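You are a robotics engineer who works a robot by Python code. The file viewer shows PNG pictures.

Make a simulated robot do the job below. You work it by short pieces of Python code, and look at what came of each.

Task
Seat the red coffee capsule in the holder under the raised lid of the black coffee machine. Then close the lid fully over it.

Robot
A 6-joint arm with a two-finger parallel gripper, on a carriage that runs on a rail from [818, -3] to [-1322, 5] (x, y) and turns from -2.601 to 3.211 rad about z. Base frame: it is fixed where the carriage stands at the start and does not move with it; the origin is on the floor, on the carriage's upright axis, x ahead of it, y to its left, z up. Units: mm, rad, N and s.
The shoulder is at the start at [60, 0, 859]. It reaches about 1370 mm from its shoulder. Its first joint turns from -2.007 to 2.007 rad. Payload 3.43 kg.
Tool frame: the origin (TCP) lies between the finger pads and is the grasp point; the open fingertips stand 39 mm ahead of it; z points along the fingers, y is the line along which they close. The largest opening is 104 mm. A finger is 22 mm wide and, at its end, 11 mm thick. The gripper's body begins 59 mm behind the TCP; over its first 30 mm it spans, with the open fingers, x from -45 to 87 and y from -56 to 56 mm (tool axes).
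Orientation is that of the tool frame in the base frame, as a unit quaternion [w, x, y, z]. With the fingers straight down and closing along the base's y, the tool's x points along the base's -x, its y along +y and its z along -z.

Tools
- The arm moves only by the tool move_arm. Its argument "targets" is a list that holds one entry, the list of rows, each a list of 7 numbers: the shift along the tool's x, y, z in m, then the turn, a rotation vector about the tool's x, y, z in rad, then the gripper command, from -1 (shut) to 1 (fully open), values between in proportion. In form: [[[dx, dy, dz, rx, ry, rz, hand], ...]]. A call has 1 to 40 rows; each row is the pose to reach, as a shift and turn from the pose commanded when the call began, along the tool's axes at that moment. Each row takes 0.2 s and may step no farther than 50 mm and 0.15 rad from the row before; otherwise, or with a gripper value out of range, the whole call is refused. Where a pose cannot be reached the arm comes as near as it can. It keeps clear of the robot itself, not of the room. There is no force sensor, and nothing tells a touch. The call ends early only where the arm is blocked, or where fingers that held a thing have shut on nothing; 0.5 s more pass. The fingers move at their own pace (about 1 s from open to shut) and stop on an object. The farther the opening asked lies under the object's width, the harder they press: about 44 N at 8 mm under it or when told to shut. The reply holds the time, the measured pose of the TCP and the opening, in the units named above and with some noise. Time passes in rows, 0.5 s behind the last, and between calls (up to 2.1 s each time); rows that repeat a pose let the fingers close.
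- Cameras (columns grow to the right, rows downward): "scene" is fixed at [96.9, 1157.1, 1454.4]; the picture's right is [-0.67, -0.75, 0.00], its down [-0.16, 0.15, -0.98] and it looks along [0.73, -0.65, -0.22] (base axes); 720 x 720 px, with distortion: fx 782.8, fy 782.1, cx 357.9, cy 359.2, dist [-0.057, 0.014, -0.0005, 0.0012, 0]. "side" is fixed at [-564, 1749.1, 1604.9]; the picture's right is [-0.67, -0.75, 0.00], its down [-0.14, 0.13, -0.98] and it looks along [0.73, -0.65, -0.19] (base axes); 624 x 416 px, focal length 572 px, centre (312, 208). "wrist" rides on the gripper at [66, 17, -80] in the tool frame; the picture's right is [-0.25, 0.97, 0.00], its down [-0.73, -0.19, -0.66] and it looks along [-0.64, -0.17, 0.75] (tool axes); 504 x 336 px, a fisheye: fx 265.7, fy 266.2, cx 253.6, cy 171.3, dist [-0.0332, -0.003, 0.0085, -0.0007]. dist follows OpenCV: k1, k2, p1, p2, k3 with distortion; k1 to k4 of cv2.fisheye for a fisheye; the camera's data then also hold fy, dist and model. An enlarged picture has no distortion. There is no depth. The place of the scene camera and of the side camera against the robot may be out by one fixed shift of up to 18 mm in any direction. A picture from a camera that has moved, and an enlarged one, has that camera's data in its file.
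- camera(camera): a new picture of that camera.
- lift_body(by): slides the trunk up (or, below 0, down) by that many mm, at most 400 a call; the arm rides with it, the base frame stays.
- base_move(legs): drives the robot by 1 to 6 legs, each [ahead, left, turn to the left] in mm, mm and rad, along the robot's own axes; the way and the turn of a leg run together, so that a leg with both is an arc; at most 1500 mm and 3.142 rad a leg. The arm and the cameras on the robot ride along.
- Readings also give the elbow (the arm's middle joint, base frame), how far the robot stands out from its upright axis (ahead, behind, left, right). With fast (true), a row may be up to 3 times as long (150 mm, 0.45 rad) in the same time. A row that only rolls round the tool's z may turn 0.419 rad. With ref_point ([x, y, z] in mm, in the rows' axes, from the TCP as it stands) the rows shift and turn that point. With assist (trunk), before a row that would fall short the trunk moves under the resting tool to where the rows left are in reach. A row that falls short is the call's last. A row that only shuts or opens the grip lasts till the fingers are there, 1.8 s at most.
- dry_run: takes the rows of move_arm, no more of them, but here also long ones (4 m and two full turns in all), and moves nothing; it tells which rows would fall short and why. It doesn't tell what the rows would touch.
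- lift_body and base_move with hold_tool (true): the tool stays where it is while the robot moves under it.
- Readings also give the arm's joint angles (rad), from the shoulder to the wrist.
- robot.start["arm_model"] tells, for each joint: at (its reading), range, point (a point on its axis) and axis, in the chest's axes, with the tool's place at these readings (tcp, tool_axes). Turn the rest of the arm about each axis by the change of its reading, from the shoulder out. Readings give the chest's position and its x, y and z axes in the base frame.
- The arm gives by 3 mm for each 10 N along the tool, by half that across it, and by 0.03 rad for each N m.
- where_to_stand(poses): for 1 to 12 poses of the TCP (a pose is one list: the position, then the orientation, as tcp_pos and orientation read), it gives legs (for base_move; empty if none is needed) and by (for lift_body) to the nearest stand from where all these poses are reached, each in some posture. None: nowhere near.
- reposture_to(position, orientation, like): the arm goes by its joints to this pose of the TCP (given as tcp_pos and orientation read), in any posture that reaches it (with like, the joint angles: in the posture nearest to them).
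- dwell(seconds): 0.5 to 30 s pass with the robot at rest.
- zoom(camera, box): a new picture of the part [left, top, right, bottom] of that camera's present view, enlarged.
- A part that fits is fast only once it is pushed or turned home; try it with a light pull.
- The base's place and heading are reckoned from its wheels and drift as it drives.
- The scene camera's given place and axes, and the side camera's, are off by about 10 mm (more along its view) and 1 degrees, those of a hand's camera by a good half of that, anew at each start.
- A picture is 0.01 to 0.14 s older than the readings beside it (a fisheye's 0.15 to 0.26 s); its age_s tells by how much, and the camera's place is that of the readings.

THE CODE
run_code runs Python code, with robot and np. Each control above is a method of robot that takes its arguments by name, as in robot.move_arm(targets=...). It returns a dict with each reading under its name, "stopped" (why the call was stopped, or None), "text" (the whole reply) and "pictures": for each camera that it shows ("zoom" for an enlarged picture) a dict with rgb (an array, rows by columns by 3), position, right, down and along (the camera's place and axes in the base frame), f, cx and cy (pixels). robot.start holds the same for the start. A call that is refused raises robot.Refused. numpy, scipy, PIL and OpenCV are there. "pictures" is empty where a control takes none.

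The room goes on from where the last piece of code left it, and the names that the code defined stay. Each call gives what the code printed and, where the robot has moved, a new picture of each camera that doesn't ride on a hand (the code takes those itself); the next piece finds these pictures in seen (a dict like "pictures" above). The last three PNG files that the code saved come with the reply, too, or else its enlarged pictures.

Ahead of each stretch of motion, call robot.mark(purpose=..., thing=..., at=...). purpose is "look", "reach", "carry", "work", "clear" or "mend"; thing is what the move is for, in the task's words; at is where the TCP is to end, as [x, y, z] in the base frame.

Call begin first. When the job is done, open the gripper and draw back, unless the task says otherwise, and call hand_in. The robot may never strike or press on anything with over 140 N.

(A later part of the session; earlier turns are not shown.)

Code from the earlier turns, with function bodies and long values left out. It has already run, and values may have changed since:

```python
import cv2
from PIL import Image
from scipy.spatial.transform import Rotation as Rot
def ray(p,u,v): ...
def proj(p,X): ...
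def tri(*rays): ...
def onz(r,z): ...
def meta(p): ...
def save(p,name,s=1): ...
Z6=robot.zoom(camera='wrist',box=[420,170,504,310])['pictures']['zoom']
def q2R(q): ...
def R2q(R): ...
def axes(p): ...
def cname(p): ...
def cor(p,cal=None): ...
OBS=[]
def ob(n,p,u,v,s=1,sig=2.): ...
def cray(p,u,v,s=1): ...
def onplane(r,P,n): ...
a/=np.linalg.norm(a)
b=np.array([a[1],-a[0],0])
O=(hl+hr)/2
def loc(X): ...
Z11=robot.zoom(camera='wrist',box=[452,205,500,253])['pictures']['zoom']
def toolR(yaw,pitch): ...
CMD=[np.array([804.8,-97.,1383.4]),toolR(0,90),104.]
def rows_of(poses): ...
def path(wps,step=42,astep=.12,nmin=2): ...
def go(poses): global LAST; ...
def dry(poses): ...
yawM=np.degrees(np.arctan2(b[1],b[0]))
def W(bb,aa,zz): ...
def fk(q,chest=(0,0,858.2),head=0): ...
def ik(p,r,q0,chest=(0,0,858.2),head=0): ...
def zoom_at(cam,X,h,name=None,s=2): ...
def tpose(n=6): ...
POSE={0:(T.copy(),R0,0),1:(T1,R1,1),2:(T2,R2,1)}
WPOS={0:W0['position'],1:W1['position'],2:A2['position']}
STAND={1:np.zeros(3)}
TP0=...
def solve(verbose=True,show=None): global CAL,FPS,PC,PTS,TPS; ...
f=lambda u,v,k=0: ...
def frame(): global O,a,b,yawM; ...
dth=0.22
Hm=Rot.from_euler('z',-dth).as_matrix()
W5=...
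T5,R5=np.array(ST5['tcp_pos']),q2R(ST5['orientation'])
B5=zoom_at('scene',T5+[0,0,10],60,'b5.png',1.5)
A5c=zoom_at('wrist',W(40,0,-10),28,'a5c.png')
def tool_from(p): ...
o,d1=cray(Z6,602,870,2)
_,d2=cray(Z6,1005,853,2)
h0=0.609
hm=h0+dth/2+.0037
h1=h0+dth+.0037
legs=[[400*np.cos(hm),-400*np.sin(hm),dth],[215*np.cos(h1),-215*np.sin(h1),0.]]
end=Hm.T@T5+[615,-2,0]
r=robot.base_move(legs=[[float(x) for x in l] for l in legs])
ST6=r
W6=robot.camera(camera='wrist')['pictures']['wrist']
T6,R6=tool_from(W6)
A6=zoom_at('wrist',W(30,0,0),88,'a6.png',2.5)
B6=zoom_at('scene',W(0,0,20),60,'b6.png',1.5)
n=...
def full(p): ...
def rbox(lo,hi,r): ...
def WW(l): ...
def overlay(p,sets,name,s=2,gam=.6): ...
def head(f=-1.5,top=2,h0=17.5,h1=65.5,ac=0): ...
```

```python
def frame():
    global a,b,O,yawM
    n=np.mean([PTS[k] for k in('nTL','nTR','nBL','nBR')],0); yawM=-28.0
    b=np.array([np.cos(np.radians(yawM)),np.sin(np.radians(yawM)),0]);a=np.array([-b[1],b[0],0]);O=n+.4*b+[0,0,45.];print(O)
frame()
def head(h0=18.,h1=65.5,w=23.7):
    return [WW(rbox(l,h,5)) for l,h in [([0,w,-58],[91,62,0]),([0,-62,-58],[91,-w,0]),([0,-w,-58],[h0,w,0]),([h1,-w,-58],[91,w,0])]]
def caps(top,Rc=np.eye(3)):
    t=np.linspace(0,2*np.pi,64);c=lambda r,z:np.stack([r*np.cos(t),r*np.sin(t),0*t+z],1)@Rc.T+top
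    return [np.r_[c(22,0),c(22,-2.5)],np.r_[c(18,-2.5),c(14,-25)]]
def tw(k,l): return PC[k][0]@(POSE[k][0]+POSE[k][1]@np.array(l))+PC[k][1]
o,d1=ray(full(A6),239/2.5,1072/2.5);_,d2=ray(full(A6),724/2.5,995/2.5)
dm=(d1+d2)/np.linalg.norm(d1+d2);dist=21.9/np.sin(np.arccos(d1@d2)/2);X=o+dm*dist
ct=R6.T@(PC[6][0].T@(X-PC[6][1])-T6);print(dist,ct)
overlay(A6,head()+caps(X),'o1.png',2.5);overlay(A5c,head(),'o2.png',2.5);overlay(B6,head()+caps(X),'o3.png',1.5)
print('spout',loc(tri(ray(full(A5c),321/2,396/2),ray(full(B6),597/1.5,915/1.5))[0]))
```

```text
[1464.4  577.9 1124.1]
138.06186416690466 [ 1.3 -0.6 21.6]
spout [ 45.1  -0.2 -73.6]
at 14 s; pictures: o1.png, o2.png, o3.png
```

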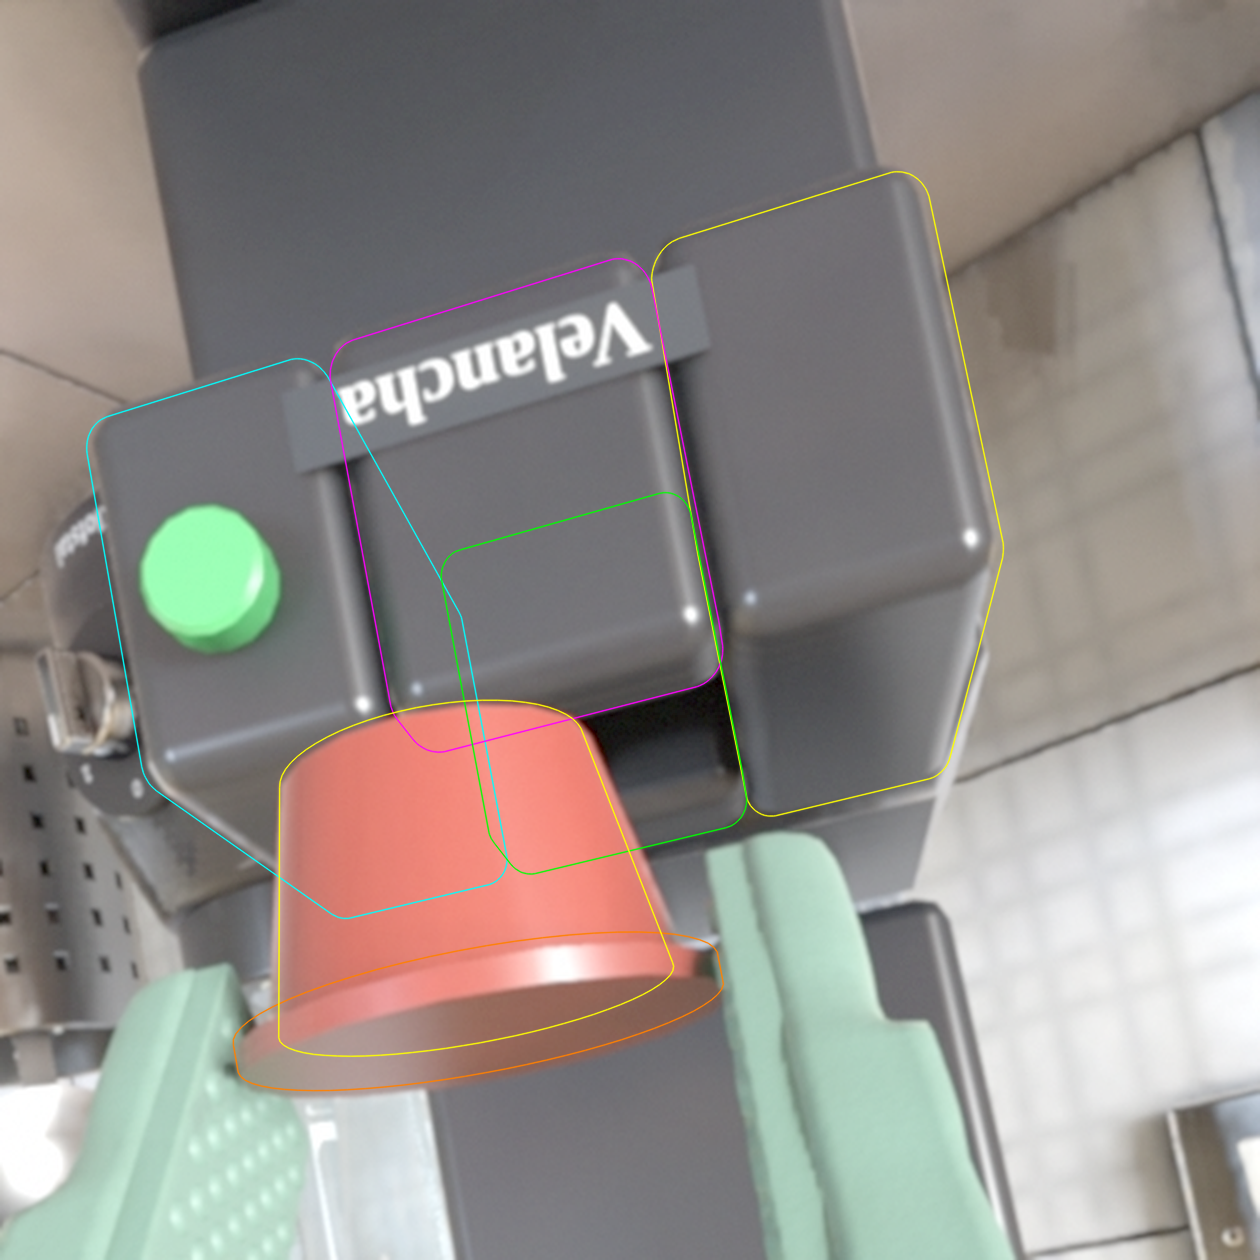

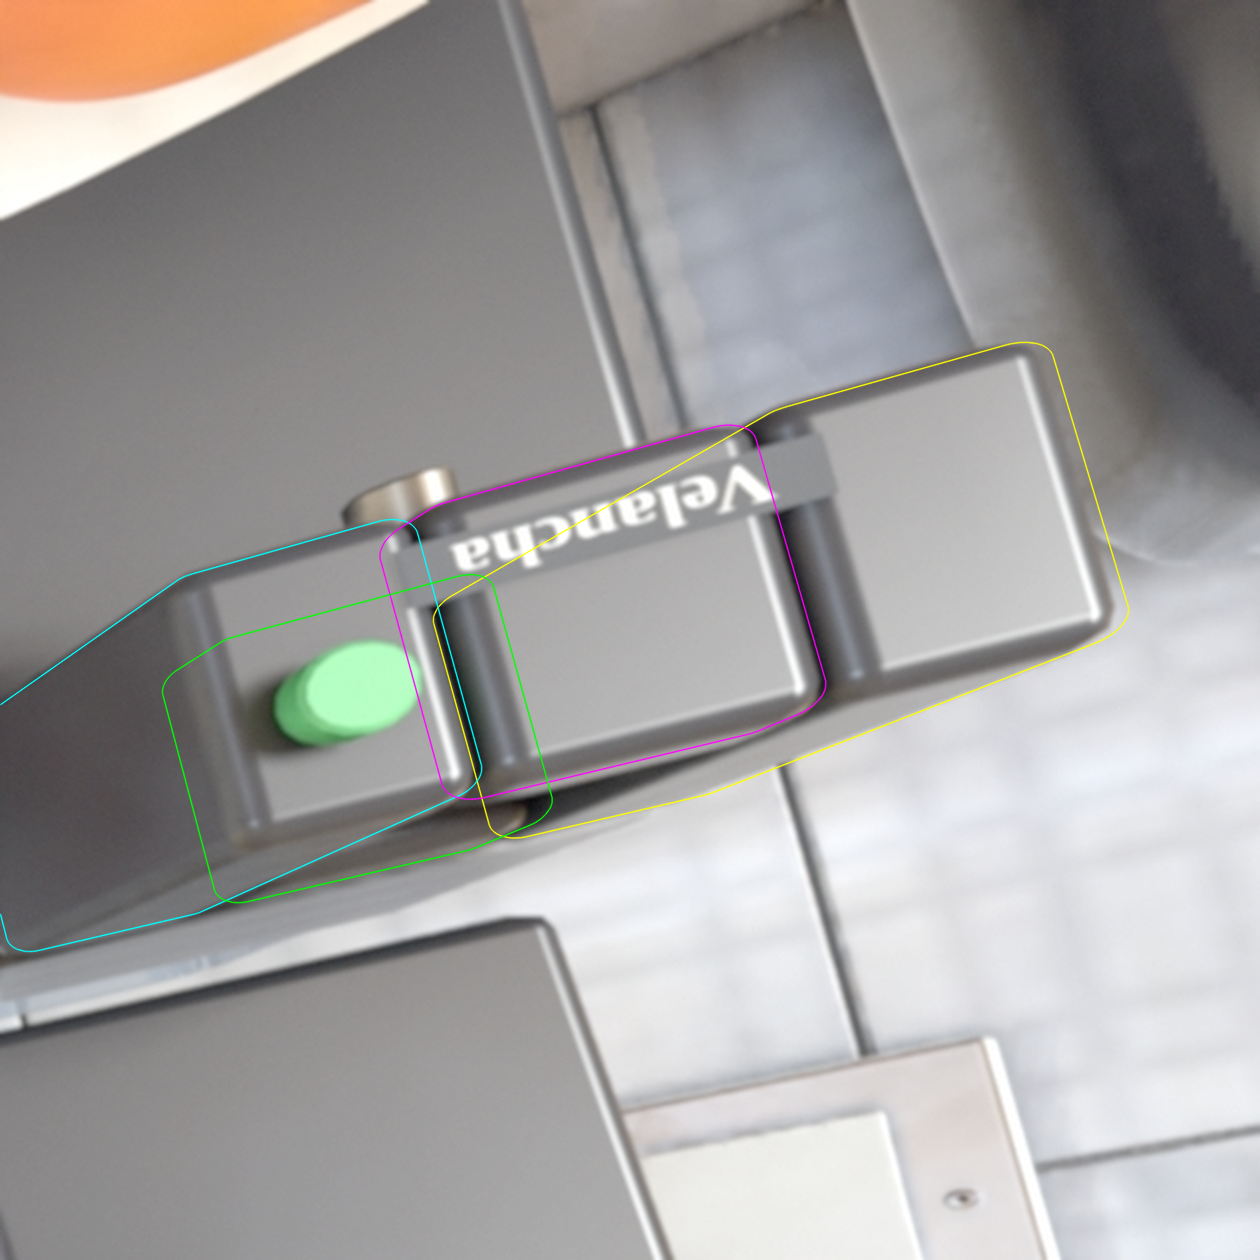

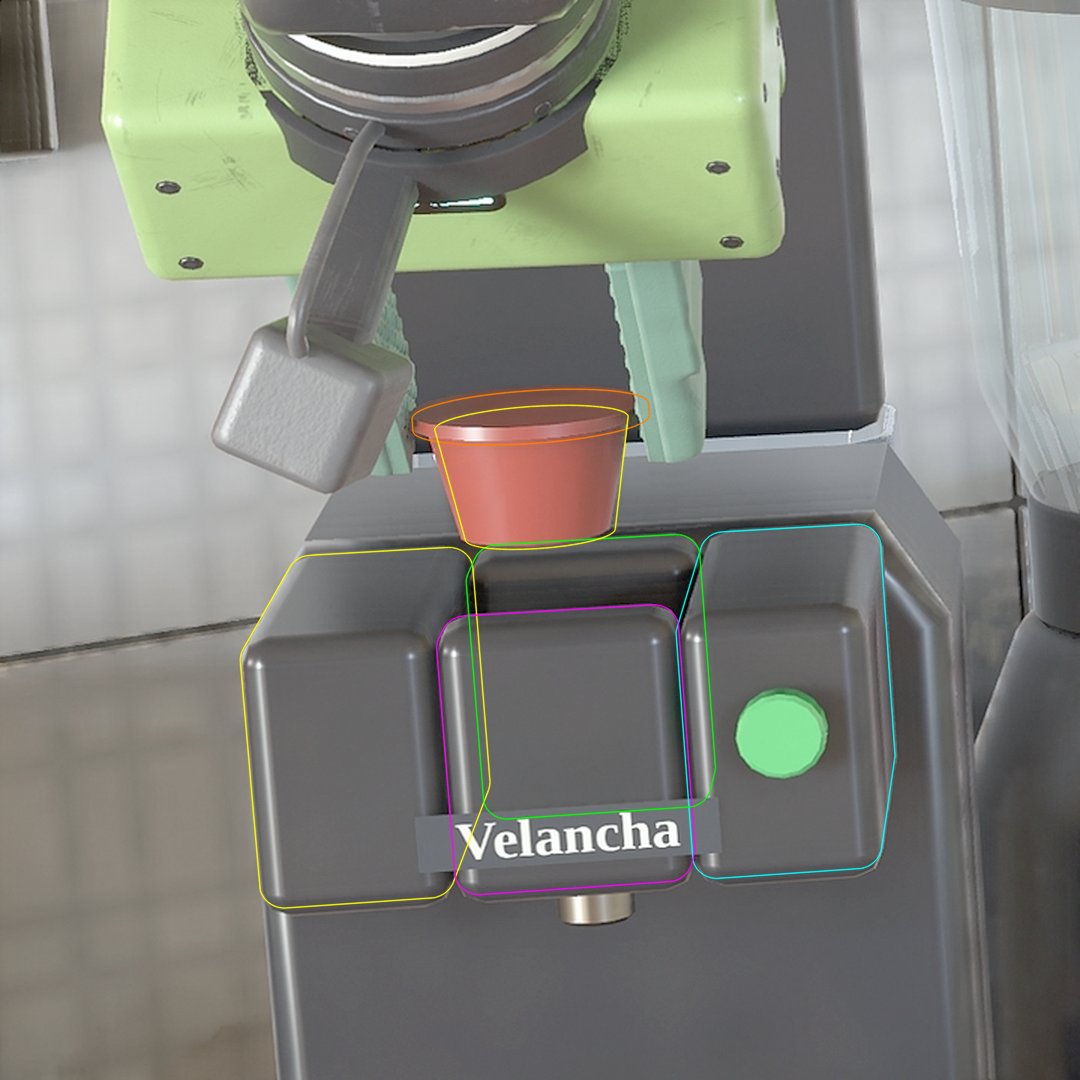

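```python
for nme,uv,aa in [('frontR',(578,431),-18.7),('frontL',(665,448),18.7),('backR',(378,540),-18.7),('backL',(460,553),18.7)]:
    r=ray(full(Z11),uv[0]/2,uv[1]/2);print(nme,loc(onz(r,O[2]-2)),loc(onplane(r,O+aa*a,a)))
def head(h0=21.5,h1=68.5,w=23.5,t=-1):
    return [WW(rbox(l,h,5)) for l,h in [([0,w,-59],[90,61,t]),([0,-61,-59],[90,-w,t]),([0,-w,-59],[h0,w,t]),([h1,-w,-59],[90,w,t])]]
overlay(Z11,head(),'o1.png',2.5);overlay(A5c,head(),'o2.png',2.5)
```

```text
frontR [ -1.1 -19.6  -2. ] [ -0.7 -18.7  -2.4]
frontL [-0.1 19.6 -2. ] [-0.4 18.7 -1.7]
backR [ 68.5 -18.8  -2. ] [ 68.6 -18.7  -2. ]
backL [68.7 18.7 -2. ] [68.6 18.7 -2. ]
at 14 s; pictures: o1.png, o2.png
```

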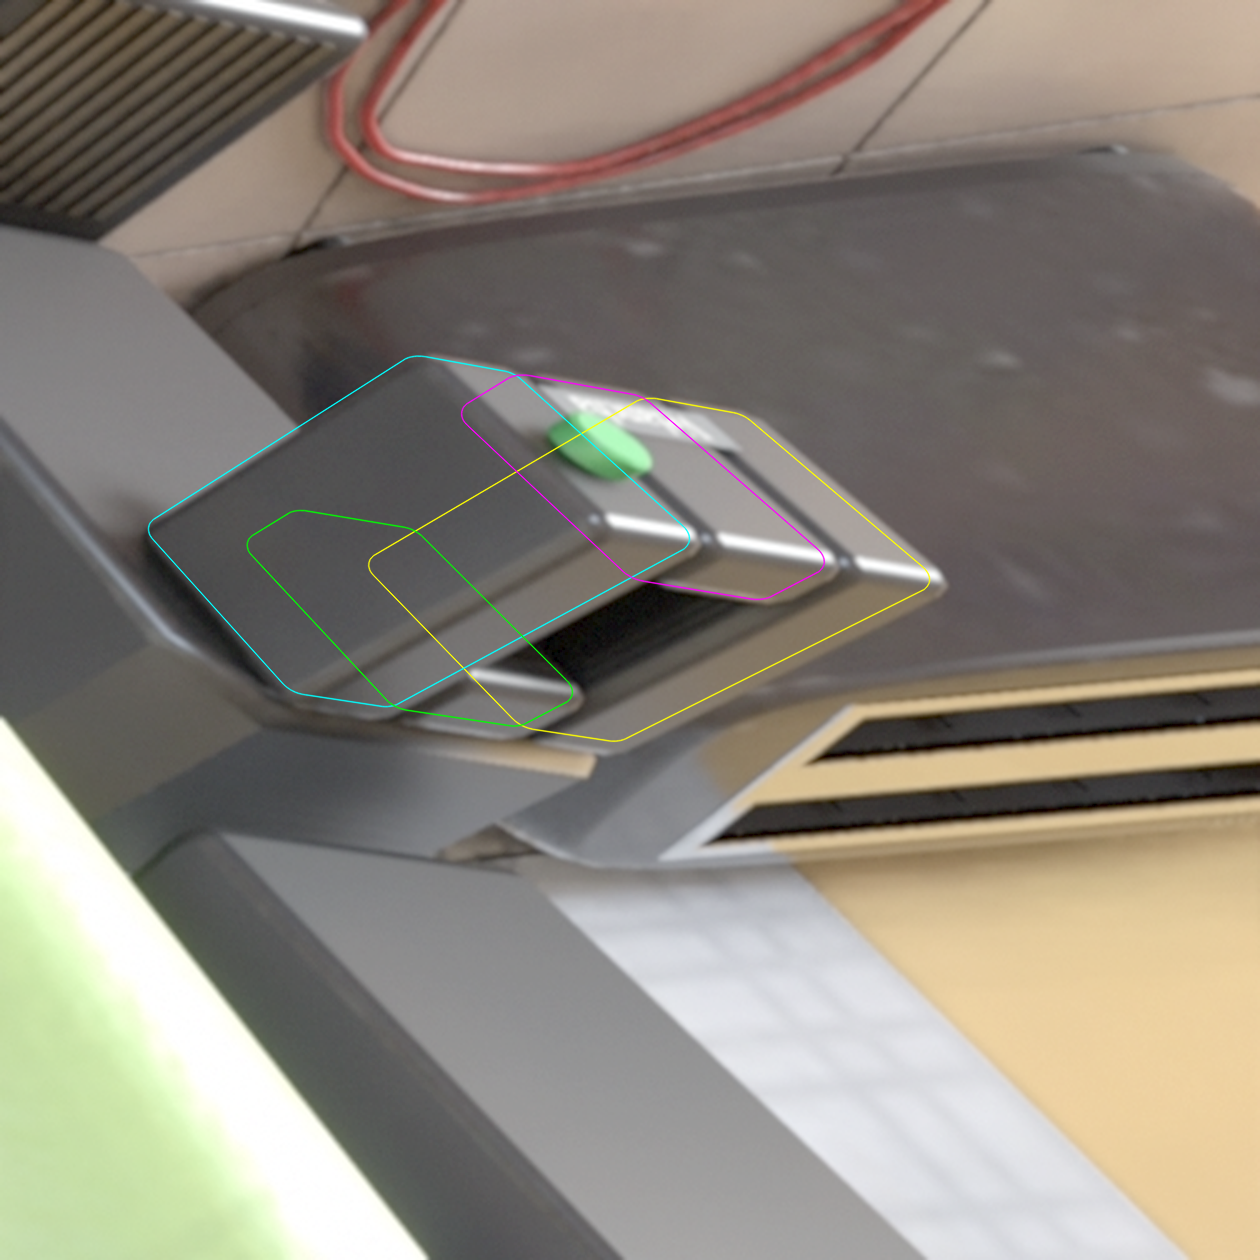

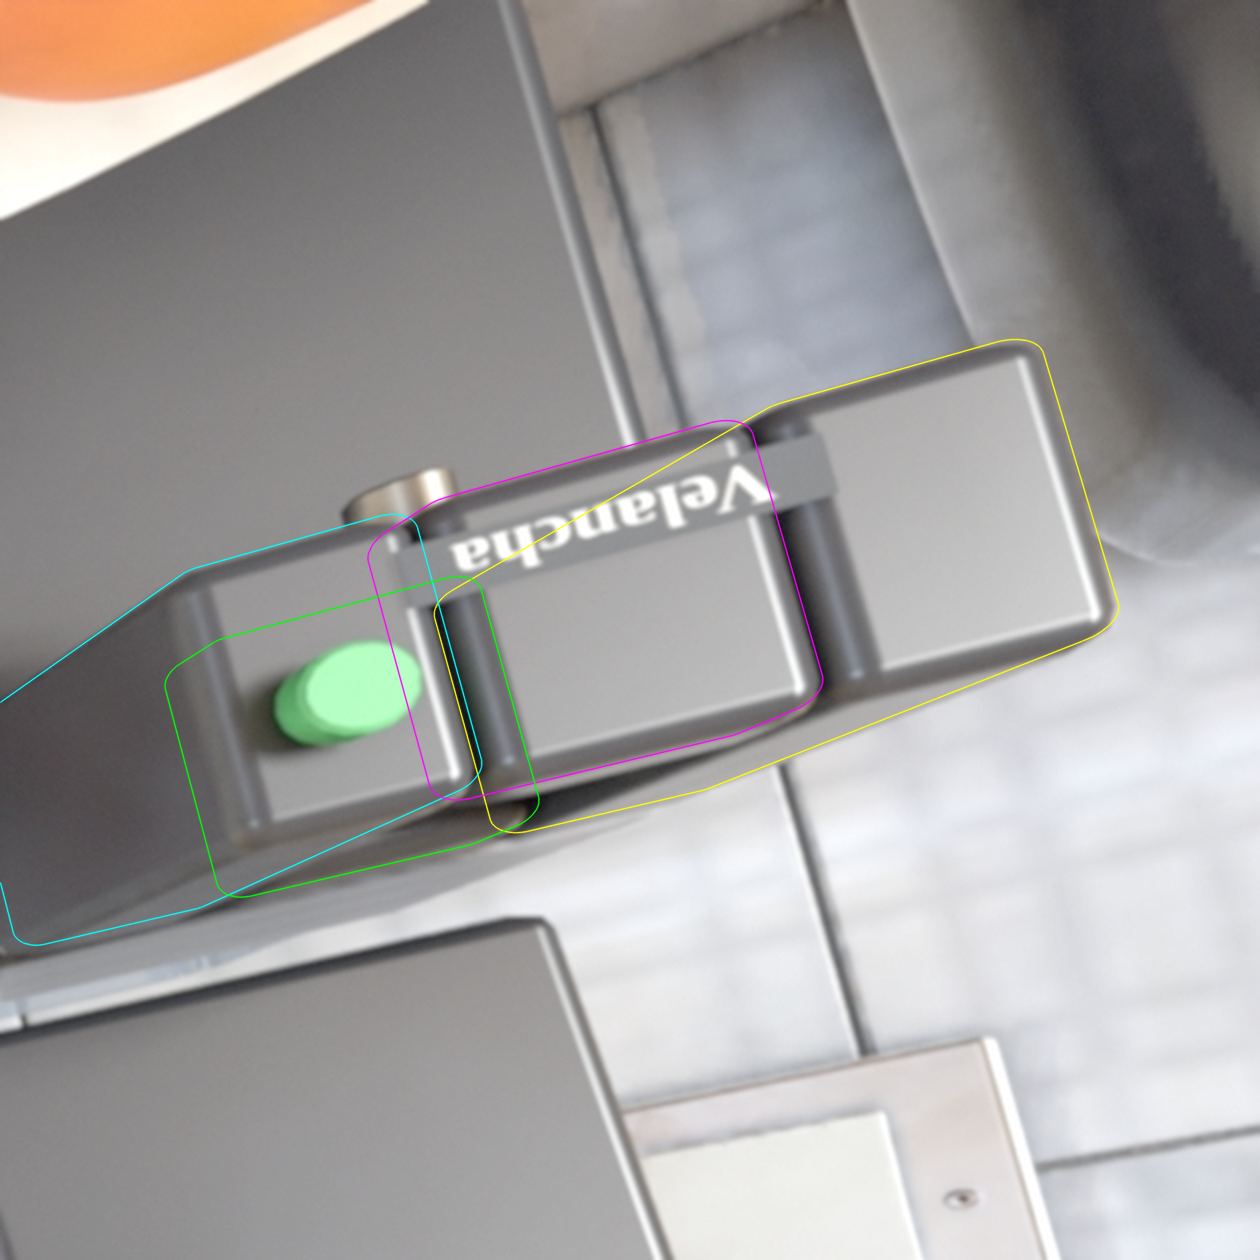

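```python
CMD[:]=[(T6+np.array(ST6['tcp_pos']))/2,Rot.from_matrix([R6,q2R(ST6['orientation'])]).mean().as_matrix(),39]
KK=6
def rd(X): return PC[KK][0].T@(X-PC[KK][1])
CT=np.array([1.8,0,20.7]);Rp=toolR(-28.1,43)
hov=rd(W(45.5,0,31))-Rp@CT
mid=rd(W(20,-1,46))-Rp@CT
P=path([(mid,Rp,39),(hov,Rp,39)],step=25);print([loc(p[0]+p[1]@CT) for p in P]);dry(P)
robot.mark(purpose='carry',thing='red coffee capsule',at=[float(x) for x in hov])
go(P);ST7=LAST
A7=zoom_at('wrist',W(10,0,-5),125,'a7.png',2.5)
B7=zoom_at('scene',W(20,0,0),60,'b7.png',1.5)
T7,R7=tool_from(A7)
```

```text
[array([-60.8,  -8.4,  58.5]), array([-44.2,  -7.8,  58.3]), array([-19.7,  -7. ,  56.6]), array([ 3.8, -6.1, 52.1]), array([25.9, -5.3, 43.4]), array([39.7, -4.8, 35.2]), array([46.6, -4.5, 30.8])]
every row is in reach
time: 16.1
tcp_pos: [1490.5, 560.1, 1171.5]
orientation: [0.386, 0.224, 0.89, -0.096]
grip_width: 43.7
joint angles: [0.126, 0.654, 0.0, 1.147, -0.843, 1.136, 1.484]
elbow: [1001.2, 338.9, 1379.9]
joints allow a turn about the tool's z of: [1.396, -4.363]
trunk travel left (down, up): [-474.0, 516.0]
robot x, y, heading: [609.9, -0.6, 0.823]
stands out: [1055.0, 1558.0, 1688.0, 413.0]
chest position: [612.5, -2.5, 857.9]
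chest axes: [[0.6768, 0.7361, 0.0], [-0.7361, 0.6768, 0.0], [0.0, 0.0, 1.0]] 
stopped None err [-0.6  1.5  1.2] [-0.   0.1  0.2]
at 16 s; pictures: scene, side, a7.png, b7.png
```

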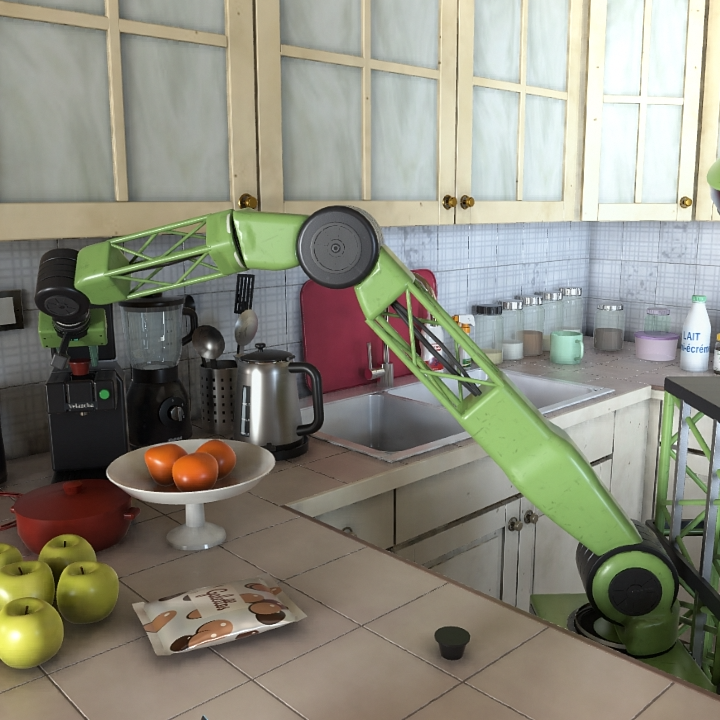

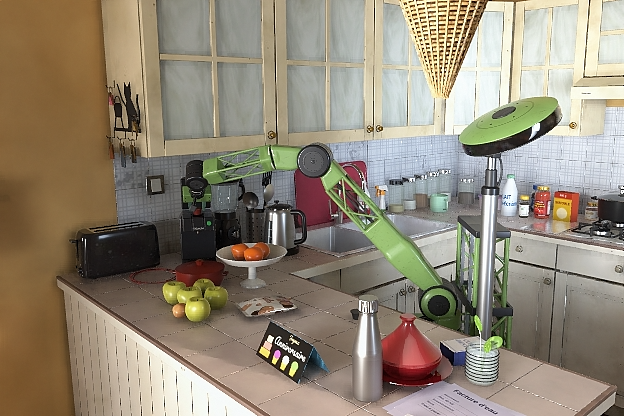

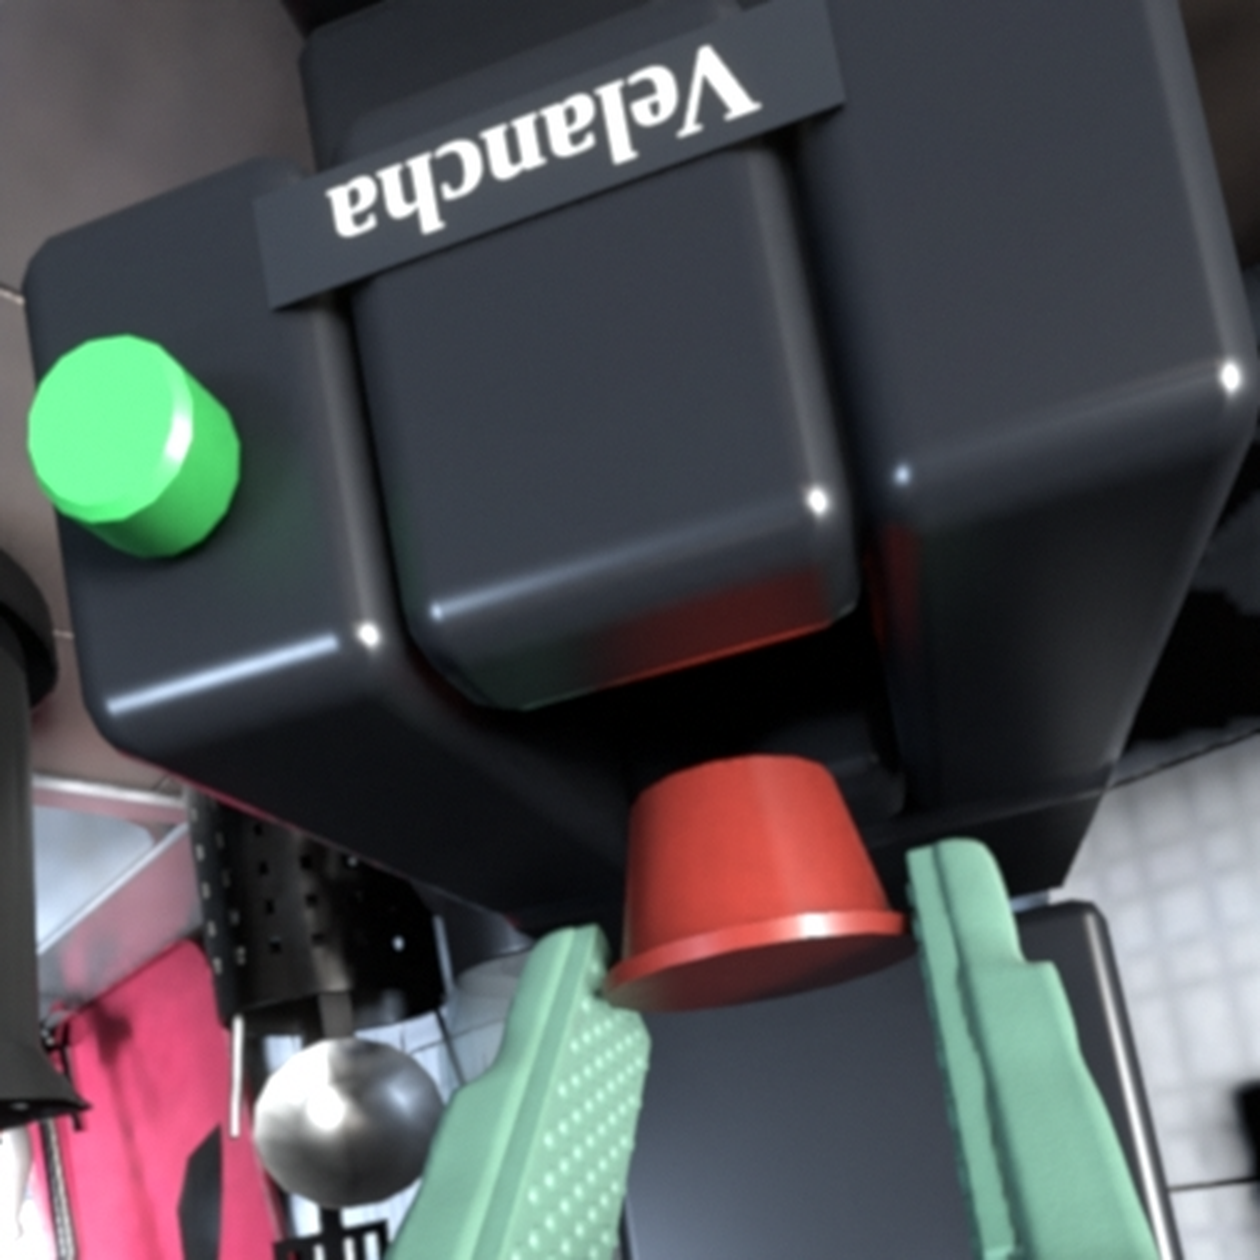

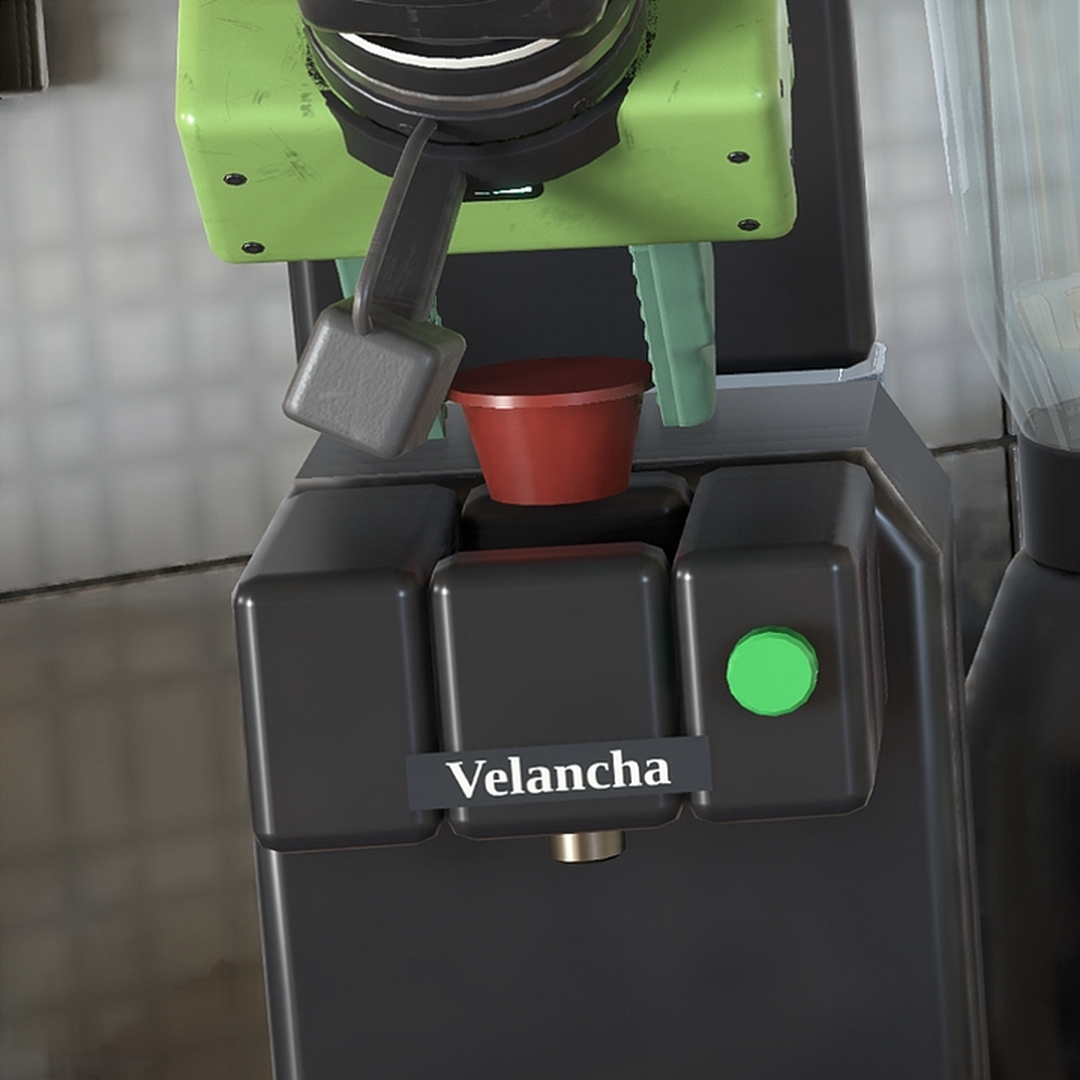

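```python
POSE[7]=(T7,R7,2);WPOS[7]=A7['position'];print(T7)
ob('sE@7',B7,253,247,1.5,1.5);ob('sF@7',B7,749,225,1.5,1.5)
for n,u,v in [('button',103,421),('nTL',845,104),('nTR',273,309),('nBR',253,200)]: ob(n,A7,u,v,2.5,1)
solve(show=['button','nTL','nTR','nBL','nBR']);frame()
print('nameplate',np.linalg.norm(PTS['nTL']-PTS['nTR']))
X=tw(7,CT);print('capsule',loc(X))
def head(h0=22.2,h1=69.2,w=23.5,t=-1):
    return [WW(rbox(l,h,5)) for l,h in [([0,w,-59],[91.4,61,t]),([0,-61,-59],[91.4,-w,t]),([0,-w,-59],[h0,w,t]),([h1,-w,-59],[91.4,w,t])]]
overlay(A7,head()+caps(X),'o1.png',2.5);overlay(B7,head()+caps(X),'o3.png',1.5)
```

```text
[1489.6  557.8 1171.6]
scene [1.9 6.  3.8] [1.41, 1.14, 0.6]
side [ 0.8 -1.6 -3.4] [0.33, -0.29, 0.51]
wrist [  3.1   1.5 -16.1] [0.6, 0.32, -0.21]
[-4.  -2.5 -6.8] {1: [0.0271, 0.1014, 0.0045], 2: [3.4801, 1.9201, 0.0027]} {'g': array([10.7, 31.6, 31.2]), 'o': array([11. , 53. , 39.2])} {'cp': array([ 2.8, -0.1, 18.3]), 'sA': array([-14.4,  58.4, -79.1]), 'sB': array([ 15.5,  58.3, -79.1]), 'sC': array([ -14.5,   58.4, -103.5]), 'sD': array([  15.5,   58.2, -103.5]), 'sE': array([ 23.6,  47. , -68.4]), 'sF': array([ 23.8, -47.1, -68.3]), 'uA': array([ -5.4,  68.5, -48.1]), 'uB': array([  6.6,  67.7, -48.1])} {0: array([-0. , -0.1, -0.1]), 1: array([-0. ,  0.1,  0.4]), 2: array([ 0.3,  0.7, -0.5]), 3: array([ 0.1, -0.9,  1.2]), 5: array([-0.4,  0.1, -0.7]), 6: array([-0.2, -0.5,  1. ]), 7: array([ 0.3,  0.5, -0.8])}
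button [1436.7  542.8 1100.5] [2.5 2.5 0.8]
nBL [1478.7  603.4 1074. ] [3.1 2.7 1.2]
nBR [1450.5  551.1 1074.3] [2.6 2.6 1. ]
nTL [1479.3  603.2 1085.6] [2.8 2.7 1.1]
nTR [1450.8  550.8 1086.1] [2.6 2.6 1. ]
big []
[1465.2  577.  1125. ]
nameplate 59.61990187329344
capsule [44.2 -0.1 30.3]
at 16 s; pictures: o1.png, o3.png
```

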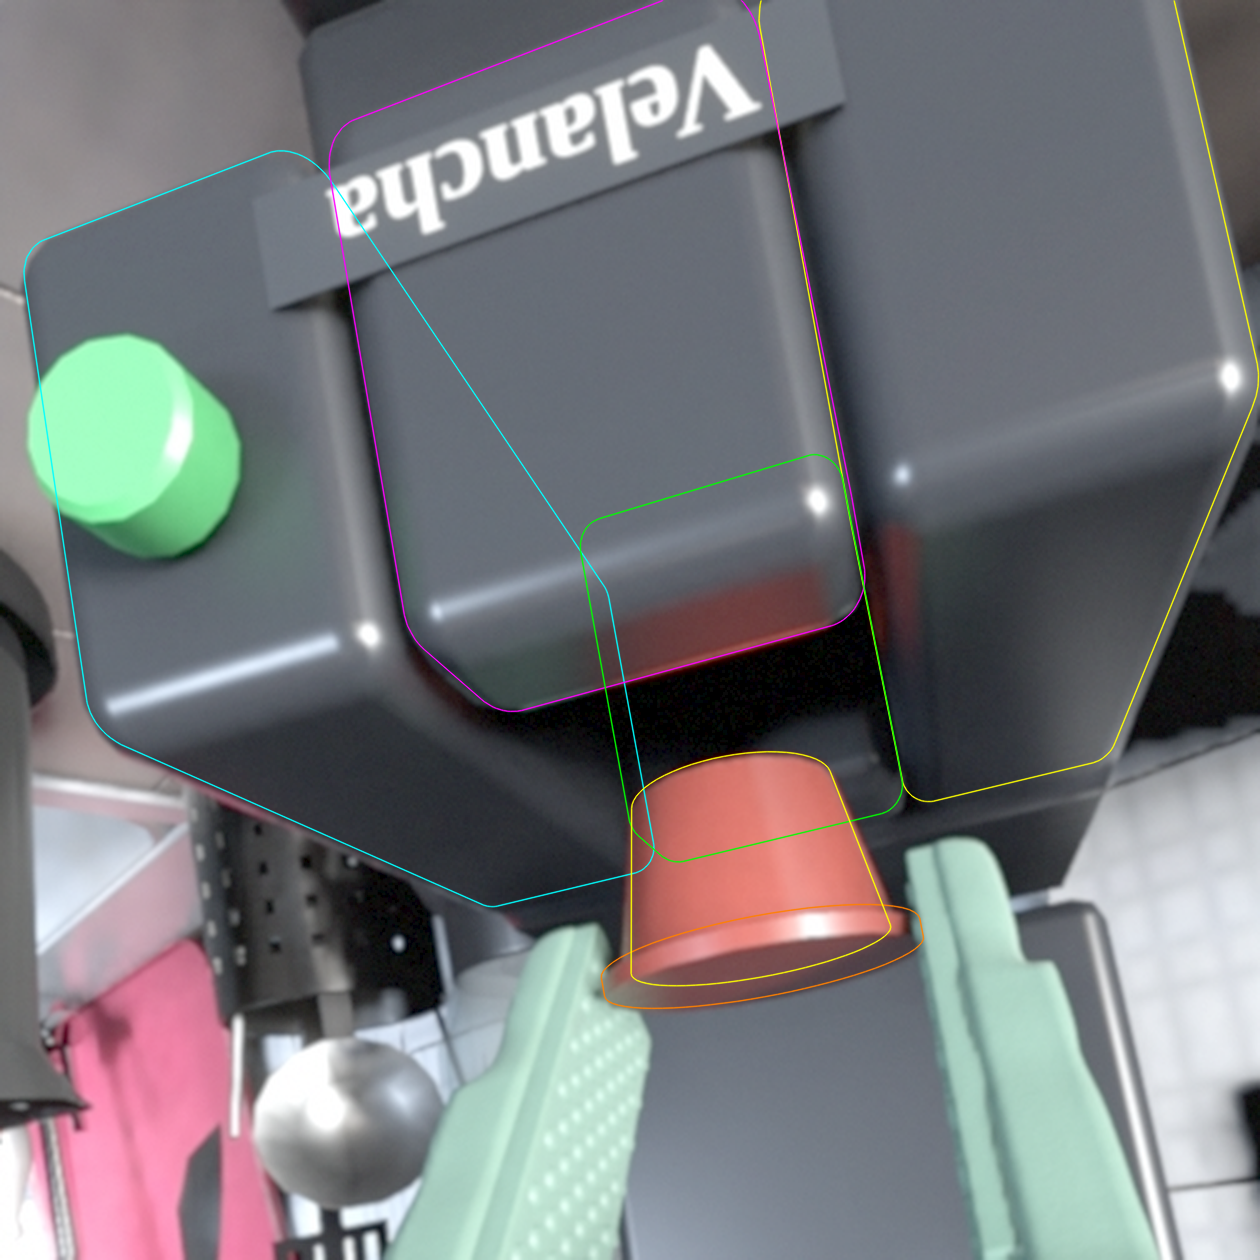

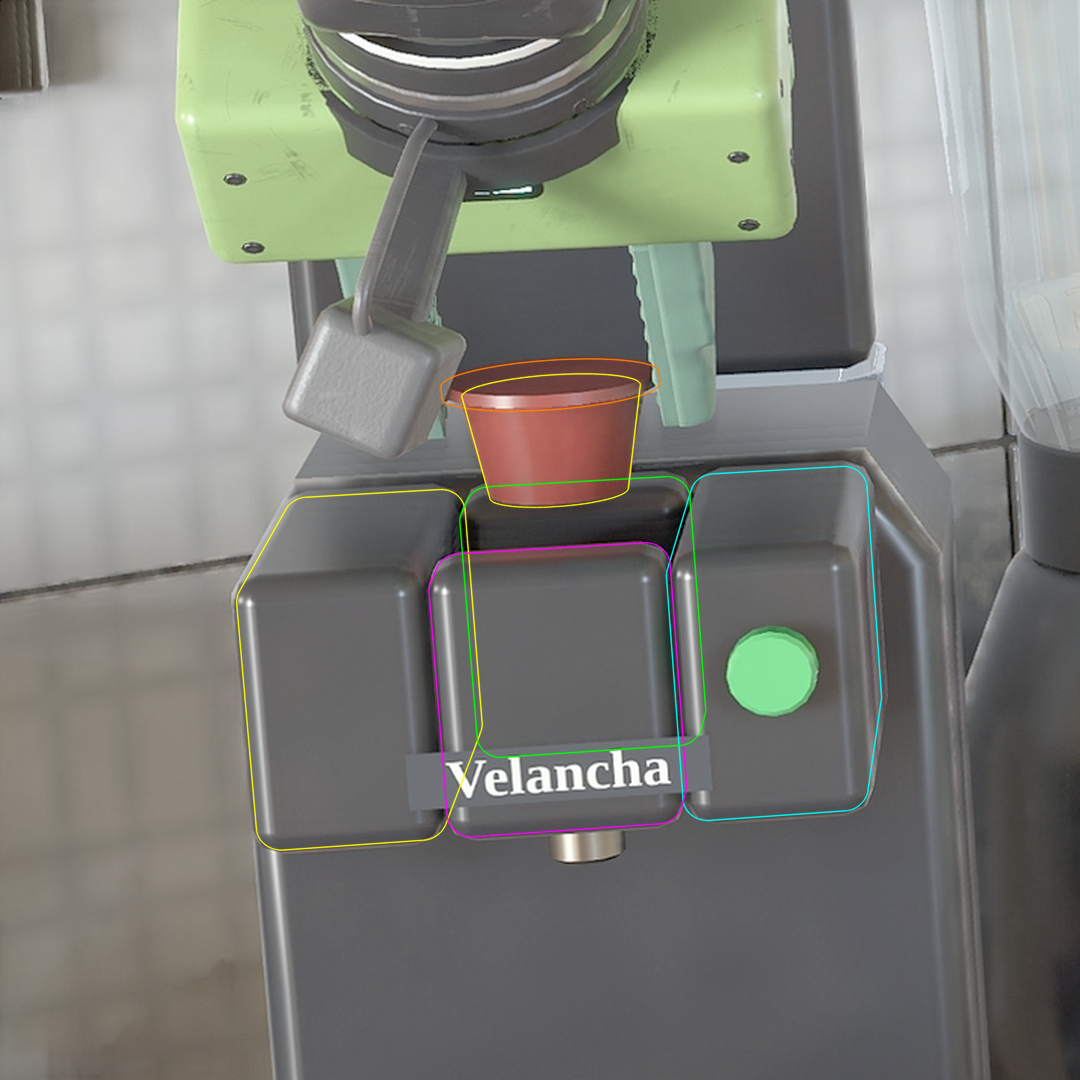

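```python
dn=CMD[0]+1.5*b+[0,0,-18.3]
robot.mark(purpose='carry',thing='red coffee capsule',at=[float(x) for x in dn])
go(path([(dn,Rp,39)],step=10));ST8=LAST
A8=zoom_at('wrist',W(10,0,-5),125,'a8.png',2.5)
B8=zoom_at('scene',W(20,0,0),60,'b8.png',1.5)
T8,R8=tool_from(A8)
```

```text
time: 17.4
tcp_pos: [1491.5, 558.1, 1152.6]
orientation: [0.386, 0.224, 0.89, -0.096]
grip_width: 43.7
joint angles: [0.127, 0.66, 0.0, 1.175, -0.855, 1.112, 1.511]
elbow: [1004.9, 339.7, 1371.6]
joints allow a turn about the tool's z of: [1.396, -4.538]
trunk travel left (down, up): [-474.0, 516.0]
robot x, y, heading: [609.9, -0.6, 0.823]
stands out: [1056.0, 1558.0, 1689.0, 413.0]
chest position: [612.5, -2.5, 857.9]
chest axes: [[0.6768, 0.7362, 0.0], [-0.7362, 0.6768, 0.0], [0.0, 0.0, 1.0]] 
stopped None err [-0.9  0.2  0.6] [-0.   0.1  0.2]
at 17 s; pictures: scene, side, a8.png, b8.png
```

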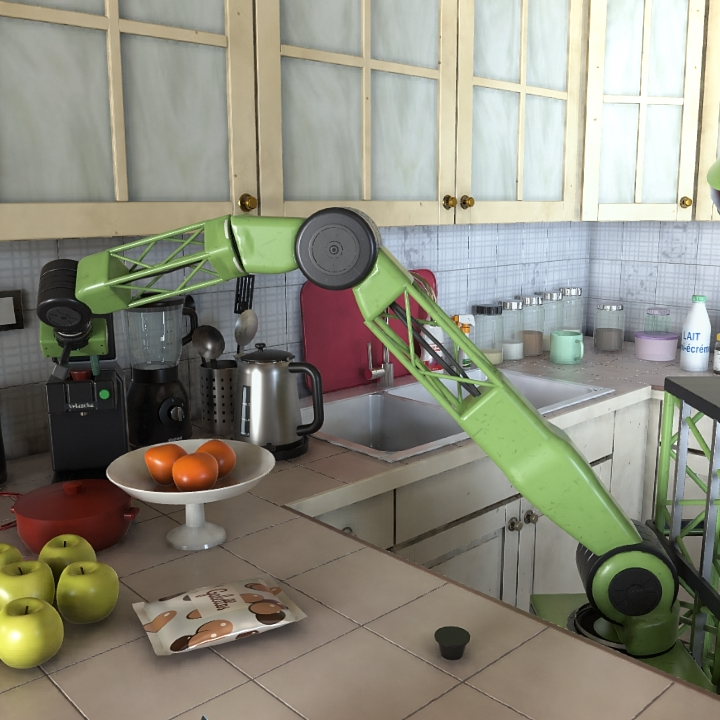

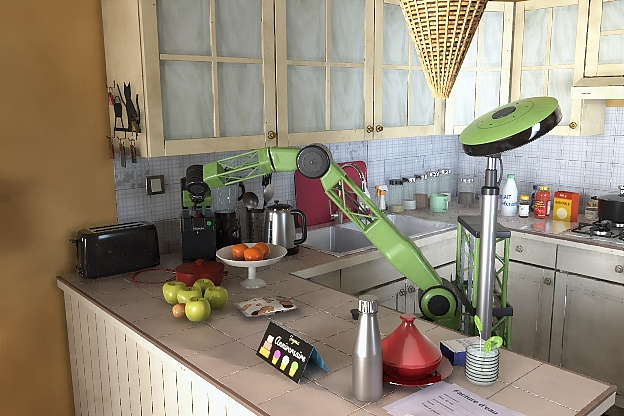

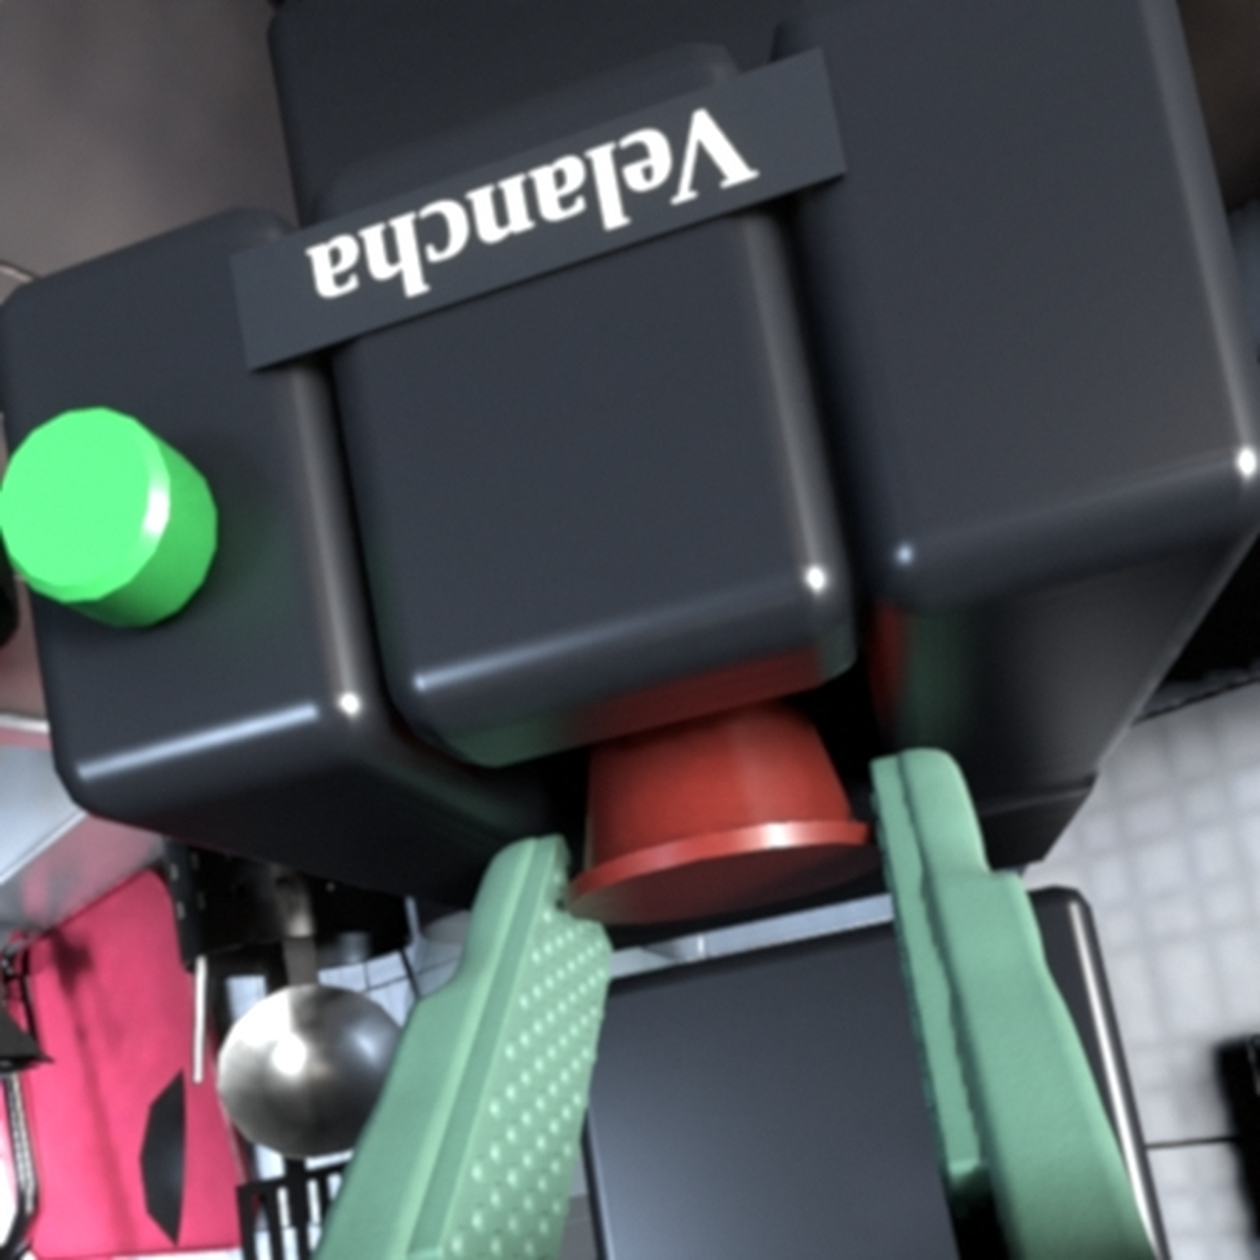

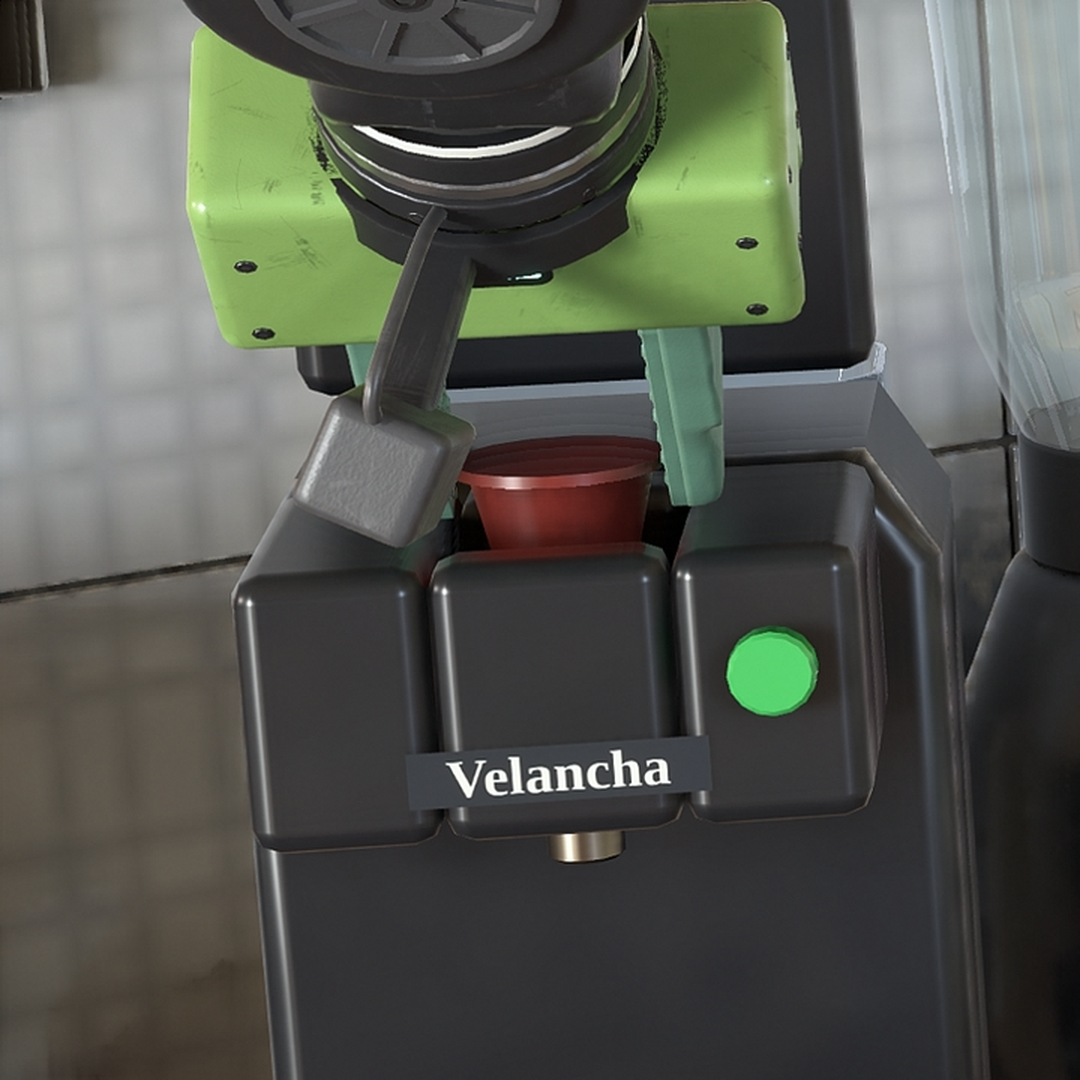

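```python
POSE[8]=(T8,R8,2);WPOS[8]=A8['position']
ob('sE@8',B8,263,333,1.5,1.5);ob('sF@8',B8,757,309,1.5,1.5)
for n,u,v in [('nTL',847,173),('nBL',821,47),('nTR',251,371),('nBR',230,257)]: ob(n,A8,u,v,2.5,1)
solve(verbose=False);frame()
e=loc(tw(8,CT));print('capsule',e)
if abs(e[0]-45.7)<1.1 and abs(e[1])<1.1:
    robot.mark(purpose='clear',thing='red coffee capsule',at=[float(x) for x in dn])
    go([(dn,Rp,52)]);ST9=LAST
    A9=zoom_at('wrist',W(45,0,0),80,'a9.png',2)
    B9=zoom_at('scene',W(20,0,0),60,'b9.png',1.5)
```

```text
[1464.8  576.8 1125.3]
capsule [45.9 -0.3 12.1]
time: 17.9
tcp_pos: [1490.3, 559.6, 1152.8]
orientation: [0.385, 0.224, 0.89, -0.097]
grip_width: 51.2
joint angles: [0.127, 0.66, 0.0, 1.175, -0.855, 1.114, 1.51]
elbow: [1004.9, 339.7, 1371.6]
joints allow a turn about the tool's z of: [1.396, -4.538]
trunk travel left (down, up): [-474.0, 516.0]
robot x, y, heading: [609.9, -0.6, 0.823]
stands out: [1055.0, 1558.0, 1689.0, 413.0]
chest position: [612.4, -2.5, 858.0]
chest axes: [[0.6767, 0.7362, 0.0], [-0.7362, 0.6767, -0.0001], [-0.0001, 0.0, 1.0]] 
stopped None err [-2.1  1.7  0.8] [0.1 0.2 0.1]
at 18 s; pictures: scene, side, a9.png, b9.png
```

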